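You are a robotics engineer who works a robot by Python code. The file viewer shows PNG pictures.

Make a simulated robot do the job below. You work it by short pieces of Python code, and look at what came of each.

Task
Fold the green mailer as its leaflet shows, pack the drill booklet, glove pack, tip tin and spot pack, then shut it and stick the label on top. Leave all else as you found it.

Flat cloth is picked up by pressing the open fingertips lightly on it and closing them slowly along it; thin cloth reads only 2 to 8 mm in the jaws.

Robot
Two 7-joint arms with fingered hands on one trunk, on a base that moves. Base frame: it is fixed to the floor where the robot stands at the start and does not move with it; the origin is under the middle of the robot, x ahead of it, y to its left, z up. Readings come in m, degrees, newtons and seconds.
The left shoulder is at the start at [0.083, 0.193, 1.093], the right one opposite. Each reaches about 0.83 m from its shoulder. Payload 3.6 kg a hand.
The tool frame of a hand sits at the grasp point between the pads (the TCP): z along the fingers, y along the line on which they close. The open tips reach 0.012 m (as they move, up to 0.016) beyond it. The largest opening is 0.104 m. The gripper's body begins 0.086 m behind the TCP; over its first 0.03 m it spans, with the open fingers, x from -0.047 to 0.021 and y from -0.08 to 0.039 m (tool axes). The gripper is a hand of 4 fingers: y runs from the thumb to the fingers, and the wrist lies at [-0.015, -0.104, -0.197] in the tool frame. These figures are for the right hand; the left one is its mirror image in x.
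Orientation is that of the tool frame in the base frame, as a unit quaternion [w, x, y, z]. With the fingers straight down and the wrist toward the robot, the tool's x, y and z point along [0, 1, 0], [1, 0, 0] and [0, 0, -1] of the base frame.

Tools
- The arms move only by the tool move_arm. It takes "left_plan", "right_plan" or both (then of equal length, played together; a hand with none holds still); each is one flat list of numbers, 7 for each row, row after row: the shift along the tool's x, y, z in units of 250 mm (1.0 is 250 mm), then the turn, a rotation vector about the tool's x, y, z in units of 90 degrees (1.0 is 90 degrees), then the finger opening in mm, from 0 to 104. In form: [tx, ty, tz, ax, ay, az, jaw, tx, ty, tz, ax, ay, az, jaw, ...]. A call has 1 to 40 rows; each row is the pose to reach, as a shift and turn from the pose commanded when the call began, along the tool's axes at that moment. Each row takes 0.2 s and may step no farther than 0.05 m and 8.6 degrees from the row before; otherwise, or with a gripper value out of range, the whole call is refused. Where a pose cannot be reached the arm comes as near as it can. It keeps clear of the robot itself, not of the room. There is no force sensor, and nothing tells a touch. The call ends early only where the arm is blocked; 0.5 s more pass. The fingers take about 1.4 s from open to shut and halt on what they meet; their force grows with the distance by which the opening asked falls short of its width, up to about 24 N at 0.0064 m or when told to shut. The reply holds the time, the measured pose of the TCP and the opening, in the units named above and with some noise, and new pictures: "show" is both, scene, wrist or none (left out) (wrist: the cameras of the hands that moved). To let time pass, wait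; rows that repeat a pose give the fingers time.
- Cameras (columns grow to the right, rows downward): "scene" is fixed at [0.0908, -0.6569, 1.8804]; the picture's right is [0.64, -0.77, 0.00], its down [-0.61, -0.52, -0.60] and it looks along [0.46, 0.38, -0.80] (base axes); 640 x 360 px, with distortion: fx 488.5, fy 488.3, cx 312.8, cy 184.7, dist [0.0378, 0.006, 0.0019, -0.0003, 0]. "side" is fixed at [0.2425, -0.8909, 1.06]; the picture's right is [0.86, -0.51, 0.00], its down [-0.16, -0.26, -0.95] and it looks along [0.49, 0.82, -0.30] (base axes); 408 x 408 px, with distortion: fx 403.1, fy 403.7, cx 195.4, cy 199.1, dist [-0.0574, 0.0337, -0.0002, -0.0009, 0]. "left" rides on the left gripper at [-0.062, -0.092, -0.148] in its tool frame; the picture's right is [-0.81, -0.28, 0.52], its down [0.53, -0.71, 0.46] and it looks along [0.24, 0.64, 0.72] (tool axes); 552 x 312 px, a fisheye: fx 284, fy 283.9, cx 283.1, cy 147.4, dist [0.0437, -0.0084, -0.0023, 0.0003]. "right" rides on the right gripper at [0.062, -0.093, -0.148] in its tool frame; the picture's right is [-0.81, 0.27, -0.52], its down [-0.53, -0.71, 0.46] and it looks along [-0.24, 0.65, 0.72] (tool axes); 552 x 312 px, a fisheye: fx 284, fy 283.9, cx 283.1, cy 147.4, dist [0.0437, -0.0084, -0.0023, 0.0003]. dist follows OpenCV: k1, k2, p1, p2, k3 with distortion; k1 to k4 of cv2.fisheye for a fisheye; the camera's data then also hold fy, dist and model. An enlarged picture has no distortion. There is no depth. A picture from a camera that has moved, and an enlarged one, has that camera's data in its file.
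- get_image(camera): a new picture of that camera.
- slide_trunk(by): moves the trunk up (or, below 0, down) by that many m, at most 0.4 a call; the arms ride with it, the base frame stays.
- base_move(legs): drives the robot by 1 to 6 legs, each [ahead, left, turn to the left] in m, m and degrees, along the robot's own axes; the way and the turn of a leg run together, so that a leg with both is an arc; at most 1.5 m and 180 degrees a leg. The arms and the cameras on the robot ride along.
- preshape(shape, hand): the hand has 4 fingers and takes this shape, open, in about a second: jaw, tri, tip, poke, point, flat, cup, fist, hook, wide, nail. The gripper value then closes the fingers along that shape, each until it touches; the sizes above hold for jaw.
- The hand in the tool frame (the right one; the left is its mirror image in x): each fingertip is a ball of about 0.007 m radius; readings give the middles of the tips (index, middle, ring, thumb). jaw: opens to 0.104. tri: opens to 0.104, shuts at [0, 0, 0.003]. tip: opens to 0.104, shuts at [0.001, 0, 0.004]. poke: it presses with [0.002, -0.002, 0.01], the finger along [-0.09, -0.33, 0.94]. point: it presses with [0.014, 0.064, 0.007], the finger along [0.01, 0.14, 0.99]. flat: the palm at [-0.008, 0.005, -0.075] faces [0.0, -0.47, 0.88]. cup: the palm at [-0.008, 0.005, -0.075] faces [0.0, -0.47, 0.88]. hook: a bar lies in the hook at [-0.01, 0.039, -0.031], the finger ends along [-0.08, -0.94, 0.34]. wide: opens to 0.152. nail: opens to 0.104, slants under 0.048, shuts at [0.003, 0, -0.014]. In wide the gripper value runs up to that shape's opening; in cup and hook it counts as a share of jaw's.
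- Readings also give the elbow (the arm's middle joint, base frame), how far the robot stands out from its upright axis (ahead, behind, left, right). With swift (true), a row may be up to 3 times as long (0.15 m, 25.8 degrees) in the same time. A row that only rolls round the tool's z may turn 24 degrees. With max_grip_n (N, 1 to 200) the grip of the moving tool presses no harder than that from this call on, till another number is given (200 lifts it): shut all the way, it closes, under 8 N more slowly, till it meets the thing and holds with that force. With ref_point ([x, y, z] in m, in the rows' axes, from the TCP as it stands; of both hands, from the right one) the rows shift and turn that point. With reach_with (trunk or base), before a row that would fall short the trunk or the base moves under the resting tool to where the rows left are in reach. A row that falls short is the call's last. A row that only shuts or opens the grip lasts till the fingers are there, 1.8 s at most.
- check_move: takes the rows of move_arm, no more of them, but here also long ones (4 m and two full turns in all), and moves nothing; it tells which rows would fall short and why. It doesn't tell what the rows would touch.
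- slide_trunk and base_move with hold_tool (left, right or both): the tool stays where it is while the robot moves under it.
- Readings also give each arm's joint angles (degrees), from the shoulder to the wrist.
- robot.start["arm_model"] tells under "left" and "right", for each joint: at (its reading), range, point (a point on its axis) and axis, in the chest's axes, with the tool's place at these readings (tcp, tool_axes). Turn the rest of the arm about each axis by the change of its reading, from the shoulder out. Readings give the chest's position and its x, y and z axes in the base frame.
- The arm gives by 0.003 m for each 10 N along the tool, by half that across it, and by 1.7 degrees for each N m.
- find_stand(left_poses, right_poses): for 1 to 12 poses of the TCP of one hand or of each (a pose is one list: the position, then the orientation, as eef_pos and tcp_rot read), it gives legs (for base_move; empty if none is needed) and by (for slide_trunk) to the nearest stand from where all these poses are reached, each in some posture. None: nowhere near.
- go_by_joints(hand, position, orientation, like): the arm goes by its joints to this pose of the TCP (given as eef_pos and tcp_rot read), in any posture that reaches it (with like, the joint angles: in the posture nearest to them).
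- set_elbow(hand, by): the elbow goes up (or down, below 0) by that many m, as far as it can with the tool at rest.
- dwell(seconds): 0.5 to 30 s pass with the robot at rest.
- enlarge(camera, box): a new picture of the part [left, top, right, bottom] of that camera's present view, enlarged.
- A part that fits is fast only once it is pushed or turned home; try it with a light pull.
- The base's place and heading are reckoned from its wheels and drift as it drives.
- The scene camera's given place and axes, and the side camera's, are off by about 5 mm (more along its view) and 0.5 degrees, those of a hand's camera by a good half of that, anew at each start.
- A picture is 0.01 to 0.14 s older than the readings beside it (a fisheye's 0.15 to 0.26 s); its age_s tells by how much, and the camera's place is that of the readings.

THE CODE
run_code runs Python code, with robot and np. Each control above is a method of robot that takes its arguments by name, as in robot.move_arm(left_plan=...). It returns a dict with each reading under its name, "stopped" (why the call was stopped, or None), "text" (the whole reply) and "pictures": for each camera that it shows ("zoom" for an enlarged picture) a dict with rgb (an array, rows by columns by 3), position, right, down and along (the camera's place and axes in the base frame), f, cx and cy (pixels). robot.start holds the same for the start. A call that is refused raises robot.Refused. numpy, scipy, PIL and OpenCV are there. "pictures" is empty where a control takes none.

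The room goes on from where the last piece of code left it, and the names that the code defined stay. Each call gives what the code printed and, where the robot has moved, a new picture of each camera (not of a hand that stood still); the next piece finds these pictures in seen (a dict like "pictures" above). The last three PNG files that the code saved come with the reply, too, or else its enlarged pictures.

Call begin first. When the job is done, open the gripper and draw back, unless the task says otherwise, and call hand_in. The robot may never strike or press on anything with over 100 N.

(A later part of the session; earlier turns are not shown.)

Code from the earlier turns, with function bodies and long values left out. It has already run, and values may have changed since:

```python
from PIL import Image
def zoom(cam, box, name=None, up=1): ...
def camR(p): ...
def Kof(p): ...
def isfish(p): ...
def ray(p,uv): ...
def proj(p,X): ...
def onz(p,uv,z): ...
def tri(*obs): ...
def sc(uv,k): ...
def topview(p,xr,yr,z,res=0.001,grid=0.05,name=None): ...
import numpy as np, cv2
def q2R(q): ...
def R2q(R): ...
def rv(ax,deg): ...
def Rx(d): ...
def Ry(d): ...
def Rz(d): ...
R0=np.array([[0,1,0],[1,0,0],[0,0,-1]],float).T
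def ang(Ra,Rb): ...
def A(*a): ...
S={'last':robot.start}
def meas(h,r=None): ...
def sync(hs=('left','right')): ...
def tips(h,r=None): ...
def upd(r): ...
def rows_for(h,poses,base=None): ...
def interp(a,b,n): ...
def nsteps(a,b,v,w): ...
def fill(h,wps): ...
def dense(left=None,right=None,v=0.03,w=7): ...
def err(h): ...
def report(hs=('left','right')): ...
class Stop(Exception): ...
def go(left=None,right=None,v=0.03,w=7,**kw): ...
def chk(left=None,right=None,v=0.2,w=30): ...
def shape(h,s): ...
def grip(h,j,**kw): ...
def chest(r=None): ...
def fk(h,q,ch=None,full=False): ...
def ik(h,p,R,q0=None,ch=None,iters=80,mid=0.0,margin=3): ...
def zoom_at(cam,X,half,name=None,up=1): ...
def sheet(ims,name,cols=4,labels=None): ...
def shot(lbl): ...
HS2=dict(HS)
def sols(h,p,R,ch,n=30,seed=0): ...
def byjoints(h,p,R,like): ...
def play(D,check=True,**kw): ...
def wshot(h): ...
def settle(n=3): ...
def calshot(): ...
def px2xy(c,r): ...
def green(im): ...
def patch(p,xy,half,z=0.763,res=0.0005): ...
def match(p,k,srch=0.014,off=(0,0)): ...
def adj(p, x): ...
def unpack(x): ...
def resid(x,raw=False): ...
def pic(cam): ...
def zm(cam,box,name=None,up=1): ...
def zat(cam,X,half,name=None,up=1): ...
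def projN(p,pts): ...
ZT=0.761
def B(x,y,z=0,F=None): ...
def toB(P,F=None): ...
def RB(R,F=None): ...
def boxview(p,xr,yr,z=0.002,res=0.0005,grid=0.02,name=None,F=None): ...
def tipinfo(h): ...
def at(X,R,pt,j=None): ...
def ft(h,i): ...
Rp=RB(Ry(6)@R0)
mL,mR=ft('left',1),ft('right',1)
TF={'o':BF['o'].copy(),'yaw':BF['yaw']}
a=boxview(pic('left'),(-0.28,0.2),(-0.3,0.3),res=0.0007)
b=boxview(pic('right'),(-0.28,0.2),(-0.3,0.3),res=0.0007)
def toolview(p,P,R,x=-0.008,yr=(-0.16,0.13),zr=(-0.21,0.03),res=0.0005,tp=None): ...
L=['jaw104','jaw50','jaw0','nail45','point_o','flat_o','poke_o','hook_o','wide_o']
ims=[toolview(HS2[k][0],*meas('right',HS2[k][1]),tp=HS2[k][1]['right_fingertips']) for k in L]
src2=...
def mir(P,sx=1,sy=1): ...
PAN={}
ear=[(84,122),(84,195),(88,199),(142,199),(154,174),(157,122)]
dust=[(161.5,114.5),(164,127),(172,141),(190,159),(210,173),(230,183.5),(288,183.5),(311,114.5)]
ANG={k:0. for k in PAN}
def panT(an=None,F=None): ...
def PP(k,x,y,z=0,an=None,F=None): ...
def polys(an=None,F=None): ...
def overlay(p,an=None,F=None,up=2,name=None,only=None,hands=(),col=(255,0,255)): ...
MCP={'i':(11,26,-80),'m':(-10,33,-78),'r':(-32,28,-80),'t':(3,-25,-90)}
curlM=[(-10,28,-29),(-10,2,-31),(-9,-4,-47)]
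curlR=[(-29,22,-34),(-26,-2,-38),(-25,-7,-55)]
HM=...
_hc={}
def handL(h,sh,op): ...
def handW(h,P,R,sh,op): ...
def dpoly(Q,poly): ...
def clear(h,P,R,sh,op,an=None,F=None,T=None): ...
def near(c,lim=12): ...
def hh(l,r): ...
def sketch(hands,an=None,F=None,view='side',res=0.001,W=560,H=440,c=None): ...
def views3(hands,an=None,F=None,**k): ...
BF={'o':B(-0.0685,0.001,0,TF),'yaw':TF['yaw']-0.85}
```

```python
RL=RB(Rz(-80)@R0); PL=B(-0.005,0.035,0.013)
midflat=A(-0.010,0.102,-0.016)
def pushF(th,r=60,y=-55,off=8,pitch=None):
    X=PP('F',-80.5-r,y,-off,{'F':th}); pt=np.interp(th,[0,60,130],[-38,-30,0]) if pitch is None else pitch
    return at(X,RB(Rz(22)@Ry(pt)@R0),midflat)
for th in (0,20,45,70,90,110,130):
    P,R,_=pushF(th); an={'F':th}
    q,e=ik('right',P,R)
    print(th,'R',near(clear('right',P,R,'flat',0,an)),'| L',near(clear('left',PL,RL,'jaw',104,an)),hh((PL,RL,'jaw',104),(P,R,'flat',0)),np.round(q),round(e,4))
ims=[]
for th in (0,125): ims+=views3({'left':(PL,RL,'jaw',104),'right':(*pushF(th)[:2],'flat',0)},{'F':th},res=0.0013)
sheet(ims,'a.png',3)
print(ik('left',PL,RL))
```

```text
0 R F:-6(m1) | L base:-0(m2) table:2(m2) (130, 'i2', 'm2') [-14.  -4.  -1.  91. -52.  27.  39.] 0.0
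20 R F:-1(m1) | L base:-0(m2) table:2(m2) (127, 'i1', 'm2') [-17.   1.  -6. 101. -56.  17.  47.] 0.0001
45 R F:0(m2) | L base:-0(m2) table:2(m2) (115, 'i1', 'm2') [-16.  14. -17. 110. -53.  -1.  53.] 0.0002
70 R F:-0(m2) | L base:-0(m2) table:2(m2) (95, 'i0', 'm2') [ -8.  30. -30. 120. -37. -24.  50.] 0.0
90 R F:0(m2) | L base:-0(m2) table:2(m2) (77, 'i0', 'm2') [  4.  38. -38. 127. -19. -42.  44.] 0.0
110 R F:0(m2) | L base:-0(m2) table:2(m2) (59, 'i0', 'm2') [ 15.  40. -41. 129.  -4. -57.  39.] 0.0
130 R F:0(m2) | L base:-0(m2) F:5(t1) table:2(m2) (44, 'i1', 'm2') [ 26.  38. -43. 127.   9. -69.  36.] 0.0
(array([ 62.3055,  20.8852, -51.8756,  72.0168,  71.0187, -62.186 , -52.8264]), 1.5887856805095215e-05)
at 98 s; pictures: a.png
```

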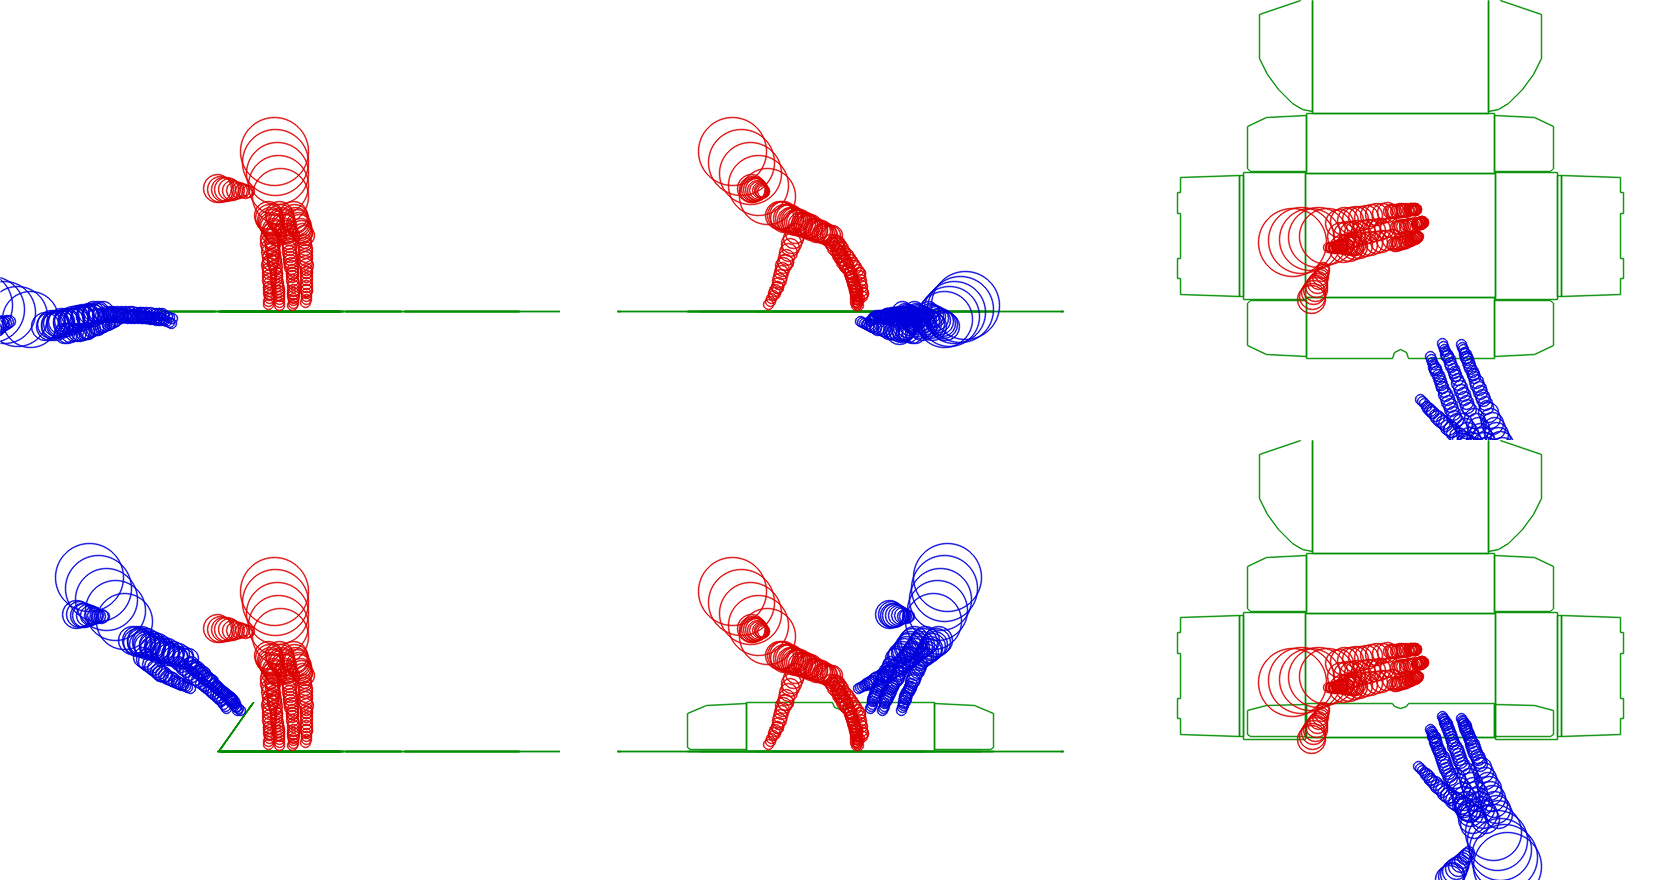

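```python
shape('right','flat')
P,R,_=pushF(0,r=100,off=24)
go(right=[(P+[0,0,0.13],R),(P,R)],v=0.03)
go(left=[(B(-0.005,0.035,0.06),RL),(B(-0.005,0.035,0.02),RL)],v=0.02)
go(left=[(B(-0.005,0.035,0.008),RL)],v=0.003); print(tipinfo('left'))
go(right=[pushF(0,r=60,off=22)],v=0.01)
def look(name='a.png',cams=('side','scene'),X=None,half=None,an=None,ov=True,up=None,only=None):
    X=B(0,0,0.04) if X is None else X; ims=[]
    for c in cams:
        if c in('side','scene'): p=zat(c,X,(half or {}).get(c,150 if c=='side' else 130))
        else: p=pic(c)
        u=up or (2 if c=='side' else 1.5 if c!='scene' else 1.5)
        LAST[c]=p
        ims.append(overlay(p,an,up=u,only=(only if ov else [])))
    sheet(ims,name,2)
LAST={}
look(ov=False)
```

```text
R p [ 0.2776 -0.3838  0.6621] err mm [ 1.  -0.4 -0.7] deg [-0.1 -0.2  0. ] open 0.0958 q [-14  13 -20  87   6  26  -7] elb [-0.07 -0.58  0.96]
L p [ 0.5173 -0.2611  0.7826] err mm [2.1 2.4 1.6] deg [0.  0.  0.2] open 0.1033 q [ 61  20 -47  73  68 -66 -53] elb [ 0.25 -0.03  1.  ]
L p [ 0.5159 -0.2637  0.7733] err mm [ 0.7 -0.2  4.3] deg [-0.4 -0.3  0.2] open 0.1028 q [ 60  19 -47  72  68 -64 -54] elb [ 0.25 -0.03  1.  ]
tipsZ [ 9.4  9.6 12.8  9.7] local [ 58.7   3.4  58.8   3.2  60.5   0.1 -60.7   2.1]
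R p [ 0.3173 -0.3812  0.6644] err mm [ 0.7  0.1 -0.4] deg [-0.2  0.1  0.1] open 0.0958 q [ -9  13 -20  87   7  22  -6] elb [-0.05 -0.58  0.95]
at 108 s; pictures: scene, right, left, side, a.png
```

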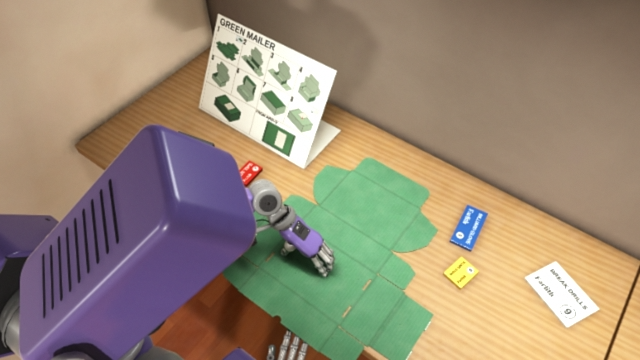

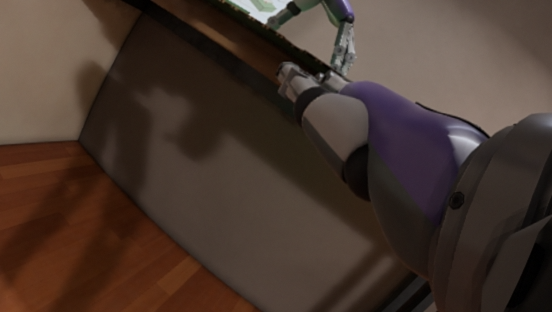

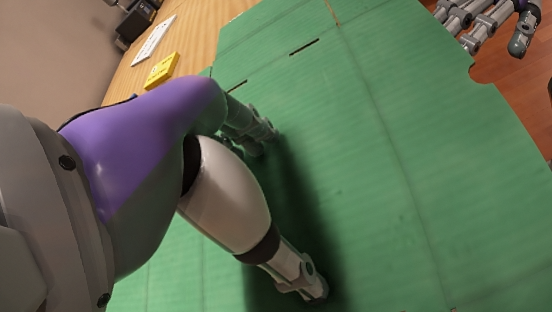

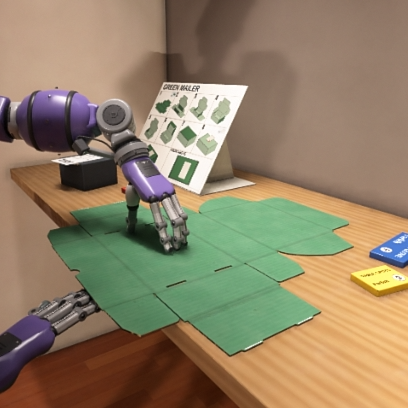

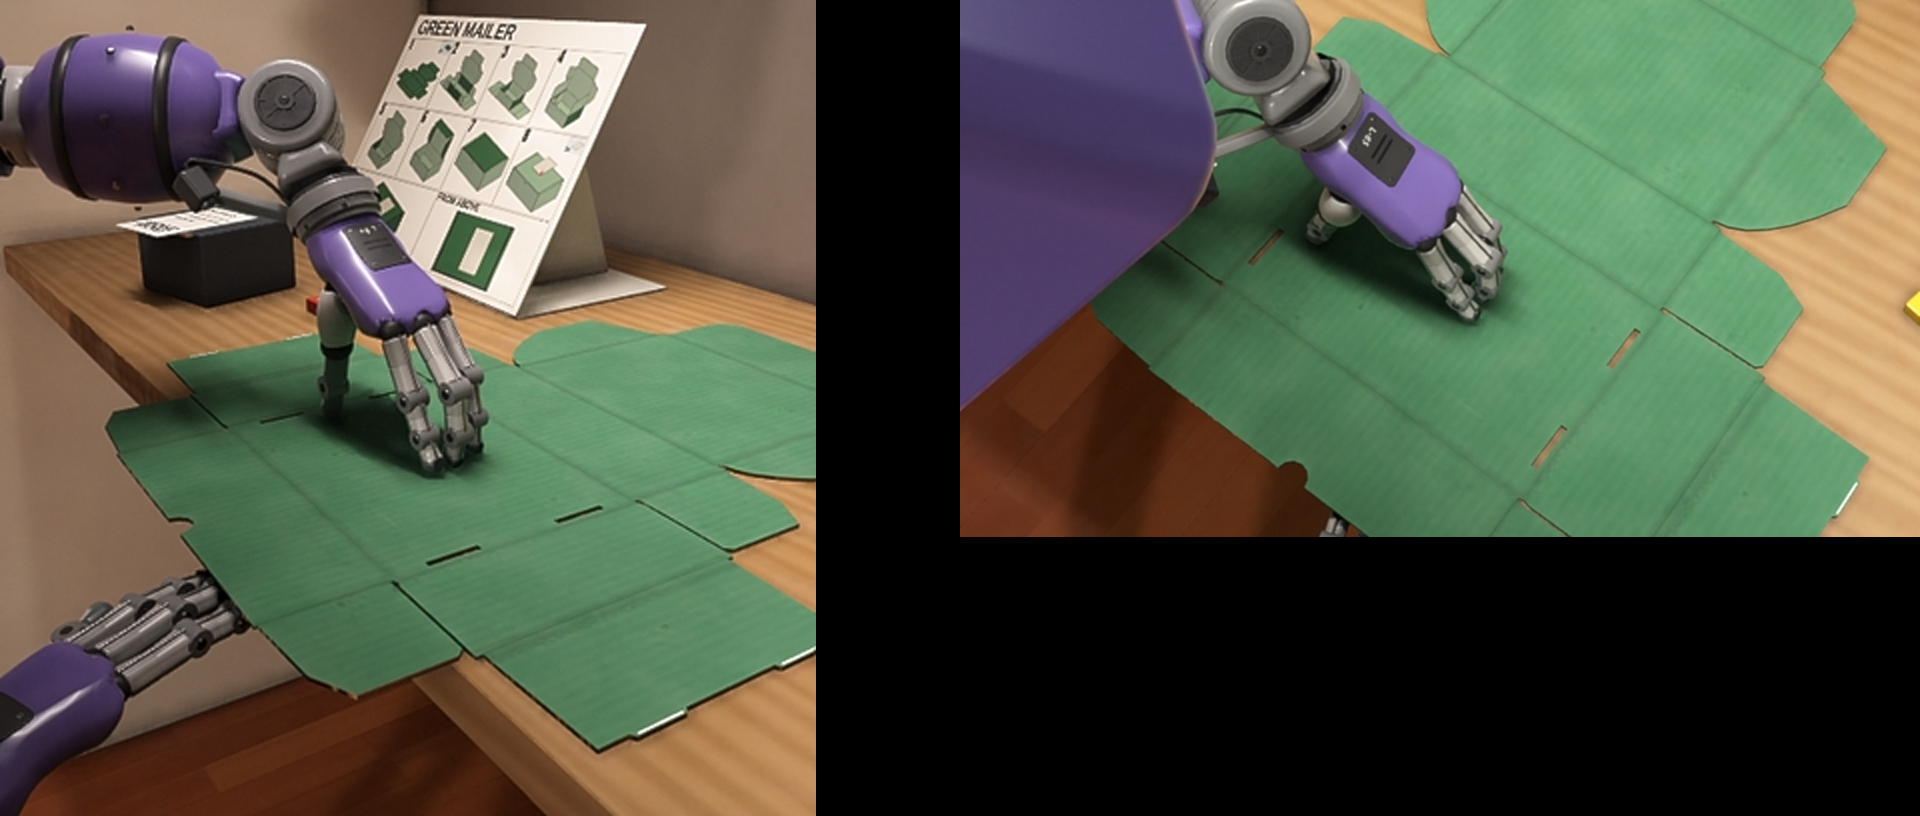

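```python
print(S['last']['right_fingertips'])
for th in (0,15,30,50):
    go(right=[pushF(th,off=10)],v=0.005,quiet=True)
    print(th,np.round(err('right')[0],1),np.round(err('right')[1],1),S['last']['right_fingertips'][1],'| L',np.round(err('left')[0],1),np.round((tips('left')[:,2]-ZT)*1000,1))
look(cams=('side','left'),an={'F':50})
```

```text
[[0.0117, 0.0955, -0.0252], [-0.0114, 0.1057, -0.0185], [-0.0328, 0.0969, -0.0241], [0.0401, 0.0565, -0.047]]
0 [ 0.3  1.3 -2.5] [-0.2  0.1 -0. ] [-0.0116, 0.1042, -0.017] | L [ 0.9 -0.1  4.1] [ 9.5  8.6 13.   9.1]
15 [-1.3  0.6 -1.4] [-0.2  0.5 -0.3] [-0.0111, 0.103, -0.0151] | L [1.9 1.4 5.2] [10.8 10.4 14.3 10.1]
30 [-2.4  0.2 -2.1] [-0.3  0.5 -0.2] [-0.0111, 0.103, -0.0151] | L [ 1.8 -0.3  8. ] [13.8 13.4 17.4 13.4]
50 [-0.6 -1.5  0.3] [ 0.2  0.4 -0.4] [-0.0099, 0.1049, -0.0179] | L [ 1.8 -0.1  8.7] [13.7 14.7 17.2 14.9]
at 114 s; pictures: scene, right, left, side, a.png
```

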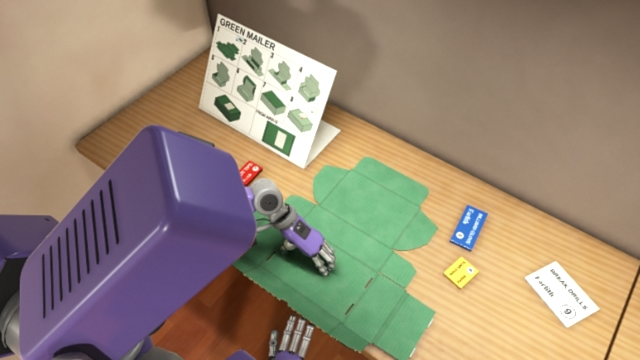

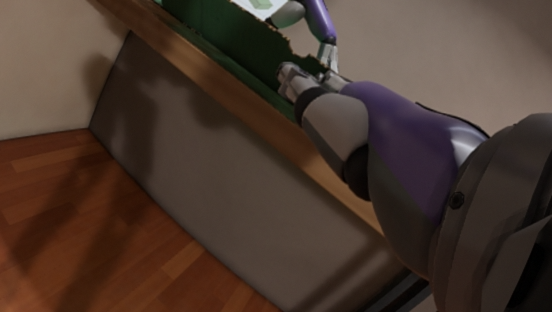

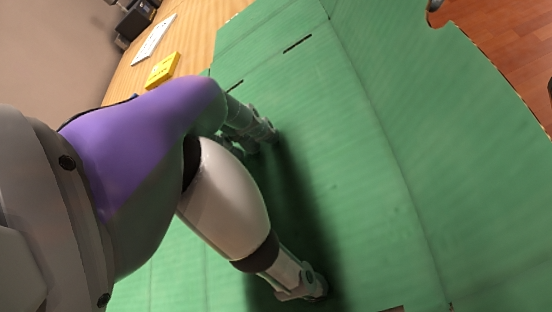

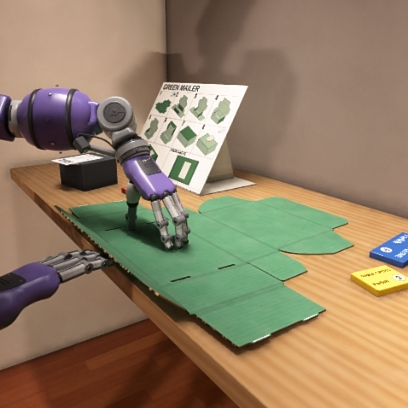

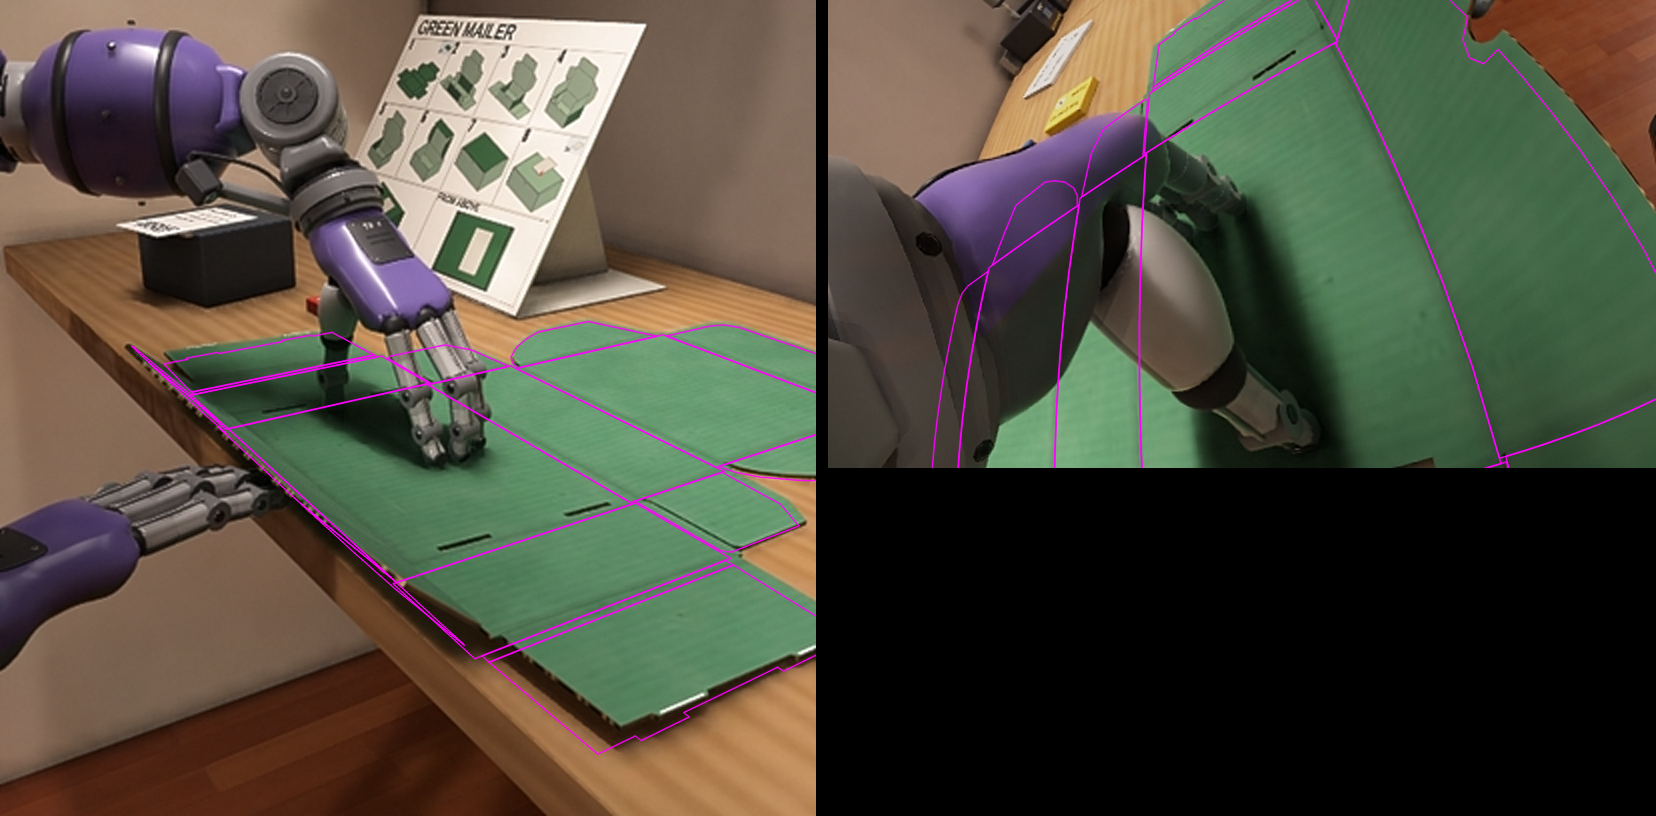

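```python
for th in (65,80,95,110):
    go(right=[pushF(th,r=63,y=-42,off=8)],v=0.005,quiet=True)
    print(th,np.round(err('right')[0],1),np.round(err('right')[1],1),S['last']['right_fingertips'][1],'| L',np.round(err('left')[0],1),np.round((tips('left')[:,2]-ZT)*1000,1))
look(cams=('side','left'),an={'F':110})
```

```text
65 [ 0.1 -1.  -1.8] [-0.   0.1 -0.2] [-0.0101, 0.106, -0.0228] | L [ 2.6 -0.5  7.5] [12.9 12.7 16.6 14.2]
80 [-0.1  0.6 -1.5] [ 0.  -0.5 -0. ] [-0.01, 0.1058, -0.02] | L [2.4 0.4 6. ] [11.4 10.6 15.  12.2]
95 [ 2.  -0.8  1.3] [-0.3 -0.5  0.1] [-0.0111, 0.1085, -0.0218] | L [1.5 0.9 3.5] [ 8.9  8.4 12.4  8.7]
110 [1.7 0.8 3.6] [-0.  -0.7  0.2] [-0.0106, 0.1066, -0.022] | L [1.  0.4 3.3] [ 8.6  8.4 12.1  8.4]
at 122 s; pictures: scene, right, left, side, a.png
```

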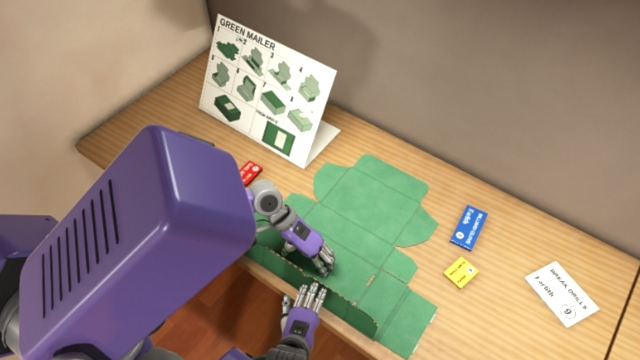

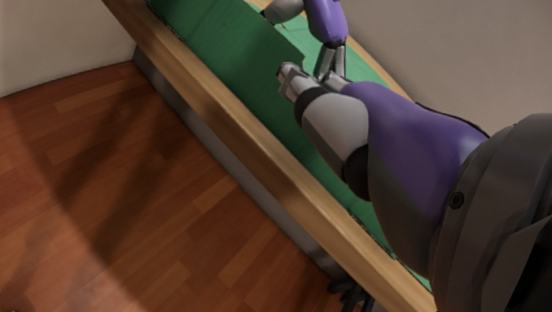

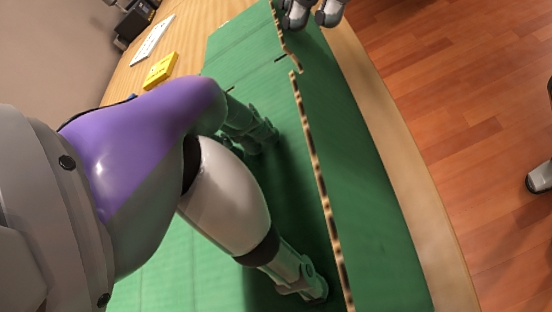

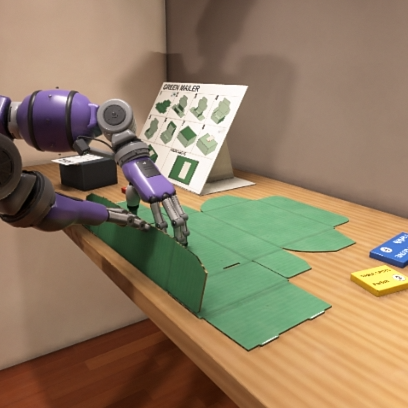

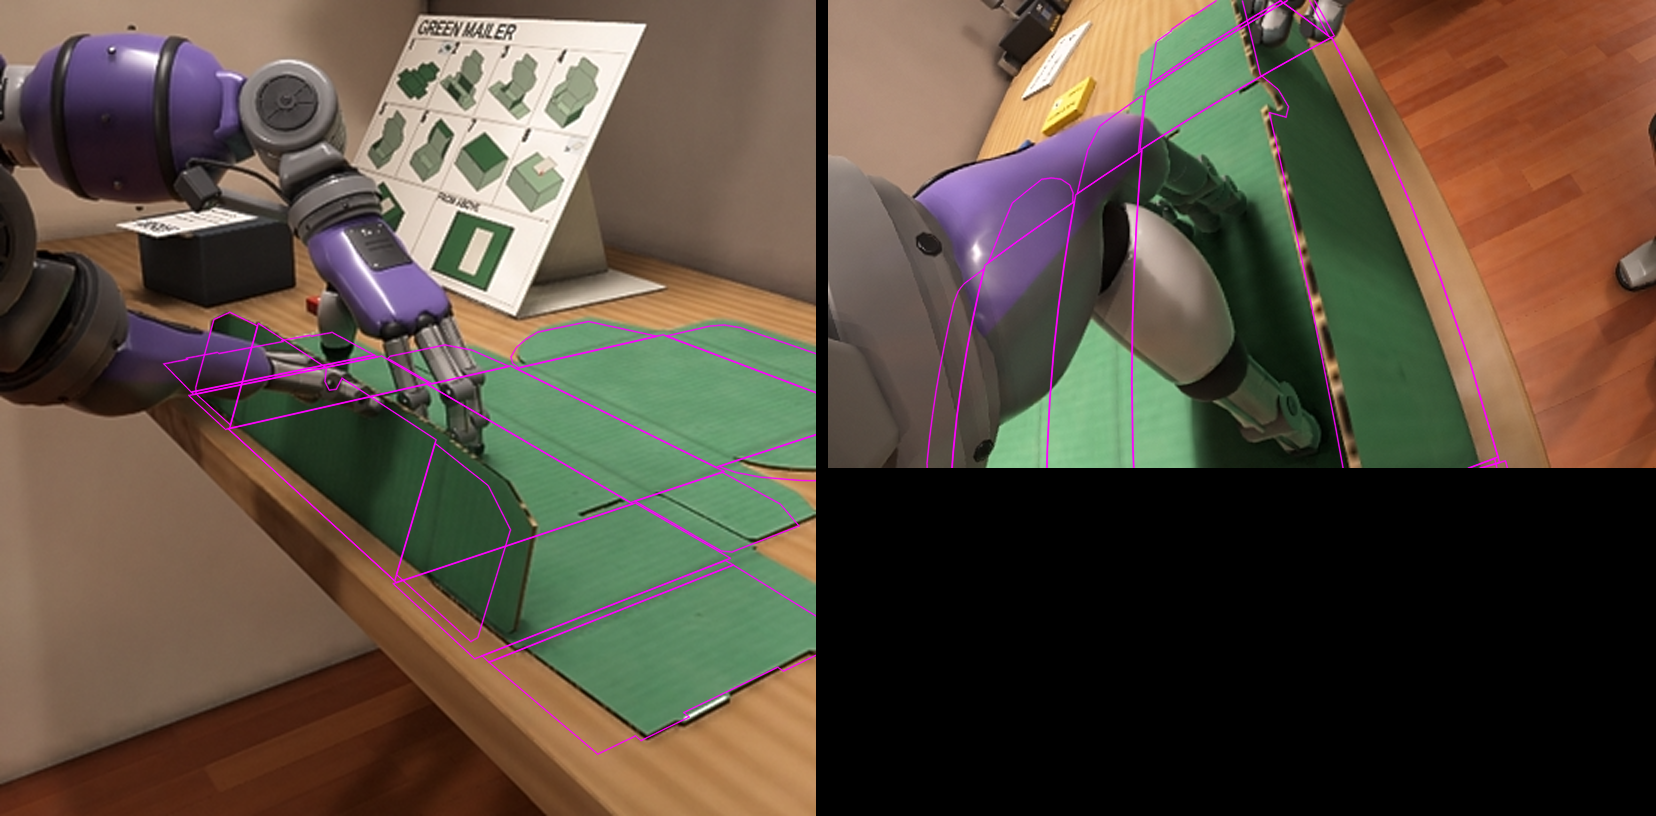

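```python
held=dict(LAST)
go(right=[pushF(th,r=63,y=-42,off=8) for th in (95,80,60)]+[(pushF(60,r=63,y=-42,off=8)[0]+[-0.05,0,0],None)],v=0.01)
look(cams=('side','left','scene'),ov=False)
```

```text
R p [ 0.2791 -0.372   0.7474] err mm [ 0.6 -0.7 -0.5] deg [-0.4  0.  -0.1] open 0.0958 q [-23  15 -20 117 -60  -6  58] elb [-0.11 -0.6   1.  ]
at 125 s; pictures: scene, right, side, a.png
```

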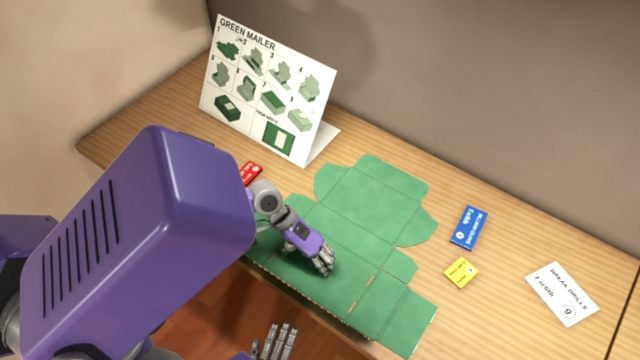

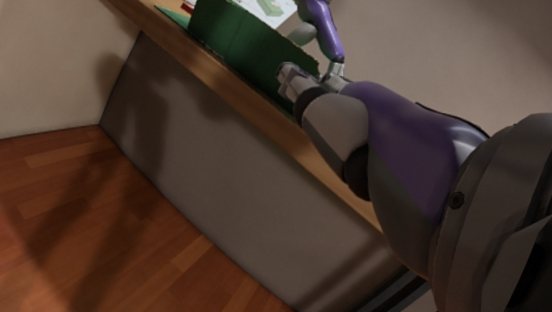

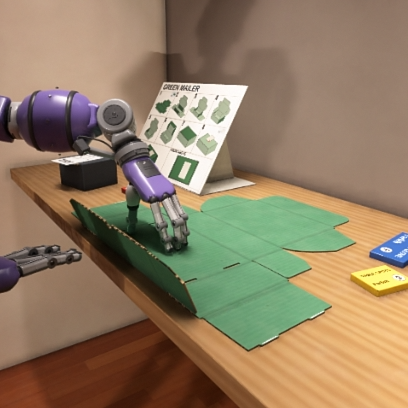

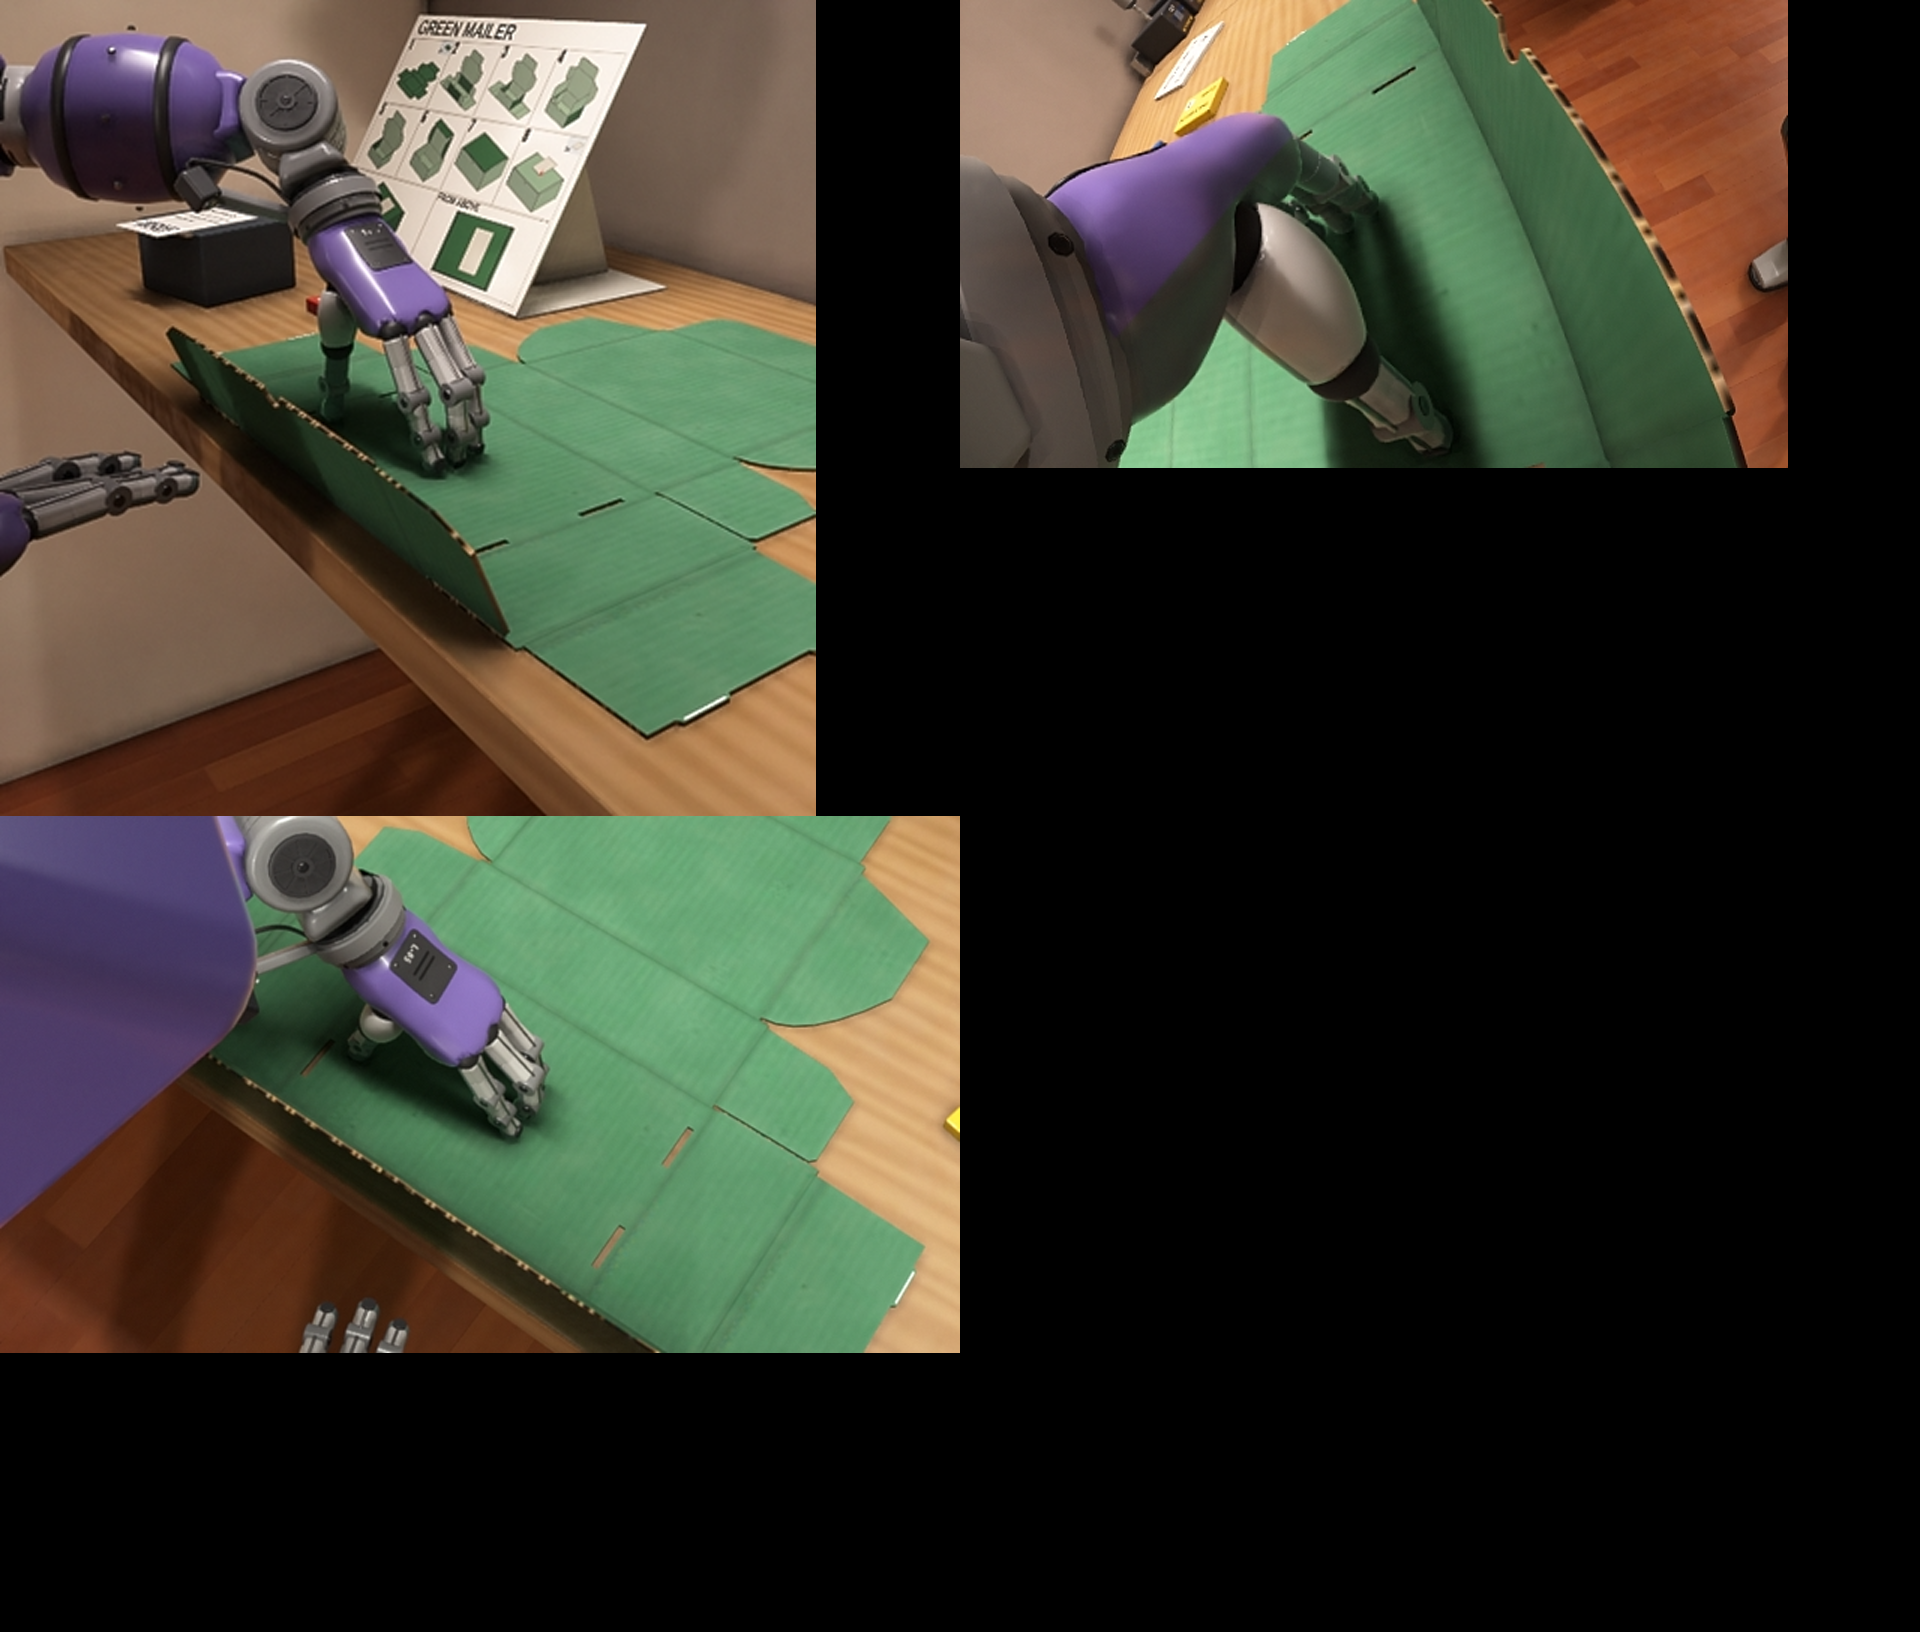

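```python
src3=r'''
from scipy.optimize import least_squares
from scipy.ndimage import map_coordinates
def _unp(x,free,an,F):
    an=dict(an); F=dict(F); F['o']=F['o'].copy()
    for k,v in zip(free,x):
        if k=='x': F['o'][0]=v/1000
        elif k=='y': F['o'][1]=v/1000
        elif k=='z': F['o'][2]=v/1000
        elif k=='yaw': F['yaw']=v
        elif k=='pitch': F['pitch']=v
        elif k=='roll': F['roll']=v
        else: an[k]=v
    F['tilt']=Ry(F.get('pitch',0))@Rx(F.get('roll',0))
    return an,F
def _pk(free,an,F): return np.array([F['o']['xyz'.index(k)]*1000 if k in('x','y','z') else F.get(k,0) if k in('yaw','pitch','roll') else an[k] for k in free],float)
def showst(an,F,keys=None):
    print('box in table frame',np.round(toB(F['o'],TF)*1000,1),'yaw %.1f'%(F['yaw']-TF['yaw']),{k:round(F[k],1) for k in('pitch','roll') if F.get(k)},{k:round(float(v),1) for k,v in an.items() if (abs(v)>0.05 if keys is None else k in keys)})
def fitpts(obs,free,an=None,F=None):
    an=dict(ANG,**(an or {})); F=F or BF; x0=_pk(free,an,F)
    def f(x):
        a,G=_unp(x,free,an,F); T=panT(a,G); out=[]
        for p,up,uv,k,px,py in obs:
            out.append(projN(p,(T[k][0]@A(px,py,0)/1000+T[k][1])[None])[0]-sc(uv,up))
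        return np.r_[np.concatenate(out),(x-x0)*0.003]
    s=least_squares(f,x0,loss='soft_l1'); a,G=_unp(s.x,free,an,F); print('res',np.round(np.linalg.norm(s.fun[:2*len(obs)].reshape(-1,2),axis=1),1)); showst(a,G); return a,G
EDG=[]
for k,(par,hp,n,poly) in PAN.items():
    hinges=[(hp,n)] if par else []
    hinges+=[(PAN[c][1],PAN[c][2]) for c in PAN if PAN[c][0]==k]
    P=np.array(poly,float)
    for i in range(len(P)):
        a,b=P[i],P[(i+1)%len(P)]; L=np.linalg.norm(b-a)
        ish=any(abs((a-h)@np.array(nn))<0.1 and abs((b-h)@np.array(nn))<0.1 for h,nn in hinges)
        own=par is not None and abs((a-hp)@np.array(n))<0.1 and abs((b-hp)@np.array(n))<0.1
        if L<9 or (ish and not own): continue
        m=max(1,int(L/9))
        for t in (np.arange(m)+0.5)/m: EDG.append((k,a+(b-a)*t,(b-a)/L,bool(own)))
for sx in (1,-1):
    for sy in (1,-1):
        for xx in (31,43,55): EDG+= [('base',A(sx*xx,sy*117),A(1,0),False)]
        for xx in (26,60): EDG+= [('base',A(sx*xx,sy*119.2),A(0,1),False)]
EK=np.array([e[0] for e in EDG]); EP=np.array([[*e[1],0] for e in EDG])/1000; ED=np.array([[*e[2],0] for e in EDG]); EH=np.array([e[3] for e in EDG])
def edgepts(T):
    X=np.zeros_like(EP); D=X.copy()
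    for k in PAN:
        m=EK==k; X[m]=EP[m]@T[k][0].T+T[k][1]; D[m]=ED[m]@T[k][0].T
    return X,D
def robot_spheres():
    out=[];rs=[]
    for h in ('left','right'):
        Cc,rr,_=handW(h,*meas(h),S['last'][h+'_shape'],S['last'][h+'_opening']*1000); out.append(Cc); rs.append(rr+0.004)
        pts=fk(h,S['last'][h+'_joint angles'],full=True)[2]
        for a,b,r_ in ((pts[5],pts[3],0.062),(pts[3],pts[1],0.055)): out.append(np.linspace(a,b,8)); rs.append(np.full(8,r_))
    return np.vstack(out),np.concatenate(rs)
def visible(p,X,T,sph):
    o=np.array(p['position']); d=X-o; L=np.linalg.norm(d,axis=1); d=d/L[:,None]; ok=d@np.array(p['along'])>0.3
    for k in PAN:
        R,t=T[k]; ol=(o-t)@R; dl=d@R; s=-ol[2]/np.where(np.abs(dl[:,2])<1e-6,1e-6,dl[:,2]); Q=ol+dl*s[:,None]
        ok&=~((s>0)&(s<L-0.004)&(dpoly(Q,PAN[k][3])<0.001))
    Cc,rr=sph; v=Cc-o; keep=np.linalg.norm(v,axis=1)>rr+0.012; v=v[keep]; rr=rr[keep]; s=d@v.T; dd=np.sqrt(np.maximum(0,(v**2).sum(1)[None]-s**2))
    return ok&~((dd<rr[None])&(s>0)&(s<L[:,None])).any(1)
def fitedge(pics,free,an=None,F=None,srch=(10,6,3,2),prior=0.02,quiet=False):
    an=dict(ANG,**(an or {})); F=F or BF; x0=_pk(free,an,F); x=x0.copy(); sph=robot_spheres(); G=[]
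    for p in pics:
        im=cv2.GaussianBlur(p['rgb'].astype(np.float32),(0,0),0.8); g=green(im); l=np.log(im.mean(2)+12)
        G.append((g,l))
    for sr in srch:
        a,Fx=_unp(x,free,an,F); T=panT(a,Fx); X,D=edgepts(T); M=[]
        use=~EH|np.array([abs(a[k])>35 for k in EK])
        for p,(g,l) in zip(pics,G):
            ok=visible(p,X,T,sph)&use; idx=np.where(ok)[0]; uv=projN(p,X[idx]); t=projN(p,X[idx]+0.002*D[idx])-uv; t/=np.linalg.norm(t,axis=1,keepdims=True)+1e-9; n=np.c_[-t[:,1],t[:,0]]
            mmpx=np.linalg.norm(X[idx]-p['position'],axis=1)/p['f']*1000; H,W=g.shape
            s=np.linspace(-1,1,41)[None]*np.maximum(sr/mmpx,1.5)[:,None]; Q=uv[:,None]+n[:,None]*s[...,None]
            ins=(Q[...,0]>1).all(1)&(Q[...,0]<W-2).all(1)&(Q[...,1]>1).all(1)&(Q[...,1]<H-2).all(1)
            def smp(I,off): 
                return np.mean([map_coordinates(I,[(Q[...,1]+n[:,None,1]*off+t[:,None,1]*u).ravel(),(Q[...,0]+n[:,None,0]*off+t[:,None,0]*u).ravel()],order=1,mode='nearest').reshape(s.shape) for u in(-2,0,2)],0)
            g1,g2=smp(g,1),smp(g,-1); gm=np.maximum(smp(g,2.5),smp(g,-2.5))
            e=(np.abs(g1-g2)*3+np.abs(smp(l,1)-smp(l,-1))*0.6)*(gm>0.07)*(1-0.35*np.linspace(-1,1,41)**2)
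            j=e.argmax(1); em=e.max(1); good=ins&(em>0.06)&(j>0)&(j<40)
            M.append((p,idx[good],Q[np.arange(len(j)),j][good],n[good],mmpx[good],np.minimum(1,em[good]/0.25)))
        def f(xx):
            a,Fx=_unp(xx,free,an,F); X,_=edgepts(panT(a,Fx))
            return np.concatenate([((projN(p,X[i])-q)*n).sum(1)*mm*w for p,i,q,n,mm,w in M]+[(xx-x0)*prior])
        so=least_squares(f,x,loss='cauchy',f_scale=max(0.7,sr/5)); x=so.x
    a,Fx=_unp(x,free,an,F)
    if not quiet:
        sd=np.sqrt(np.diag(np.linalg.pinv(so.jac.T@so.jac)))
        print('n',[len(m[1]) for m in M],'med res mm %.2f'%np.median(np.abs(so.fun)),'weak:',[k for k,s_ in zip(free,sd) if s_>1.5]); showst(a,Fx)
    return a,Fx
def setst(a,G):
    global BF
    ANG.update(a); BF=G
def show(name='a.png',cams=None,an=None,F=None,only=None,ov=True):
    cams=cams or list(LAST); ims=[]
    for c in cams:
        p=LAST[c]; im=overlay(p,an,F,up=UP[c],only=(only if ov else [])); ims.append(im)
    col1=[i for c,i in zip(cams,ims) if c=='side']; col2=[i for c,i in zip(cams,ims) if c!='side']
    if not col1 and len(col2)>2: col1,col2=col2[:1],col2[1:]
    if len(col2)==3: col1,col2=col1+col2[2:],col2[:2]
    cols=[c for c in (col1,col2) if c]; W=sum(max(i.shape[1] for i in c) for c in cols); H=max(sum(i.shape[0] for i in c) for c in cols)
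    out=np.zeros((H,W,3),np.uint8); x=0; k=0
    for c in cols:
        y=0
        for i in c:
            out[y:y+i.shape[0],x:x+i.shape[1]]=i
            OFF[[cc for cc,ii in zip(cams,ims) if ii is i][0]]=(x,y); y+=i.shape[0]
        x+=max(i.shape[1] for i in c)
    Image.fromarray(out).save(name)
UP={'side':2,'scene':1.4,'left':1.6,'right':1.6}; OFF={}
def grab(cams=('side','scene','left','right'),X=None,half=None):
    X=B(0.02,0,0.05) if X is None else X; LAST.clear()
    for c in cams: LAST[c]=zat(c,X,(half or {}).get(c,150 if c=='side' else 140)) if c in('side','scene') else pic(c)
    return list(LAST.values())
def ob(cam,u,v,k,x,y): return (LAST[cam],UP[cam],(u-OFF[cam][0],v-OFF[cam][1]),k,x,y)
XYW=['x','y','yaw']
'''
open('lib3.py','w').write(src3); exec(src3)
o=[(LAST['side'],2,(647,737),'IR',-76,-286.5),(LAST['side'],2,(657,494),'base',80.5,-124),(LAST['side'],2,(520,363),'lid',159,114.5),(LAST['side'],2,(474,552),'eFR',-142,-199),(LAST['side'],2,(736,459),'lid',159,-114.5)]
a,G=fitpts(o,XYW+['F'],{'F':65})
a,G=fitedge(list(LAST.values()),XYW+['F'],a,G,srch=(5,3,2)); setst(a,G)
a2,G2=fitedge(list(held.values()),['F'],{'F':102},G,srch=(6,3,2))
show()
```

```text
res [1.2 0.8 3.  1.  1.2]
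box in table frame [-52.9  -1.4   0. ] yaw 0.9 {} {'F': 66.9}
n [229, 169, 71] med res mm 0.49 weak: []
box in table frame [-55.7  -0.9   0. ] yaw 1.2 {} {'F': 69.1}
n [208, 30, 73] med res mm 0.63 weak: []
box in table frame [-55.7  -0.9   0. ] yaw 1.2 {} {'F': 101.2}
at 125 s; pictures: a.png
```

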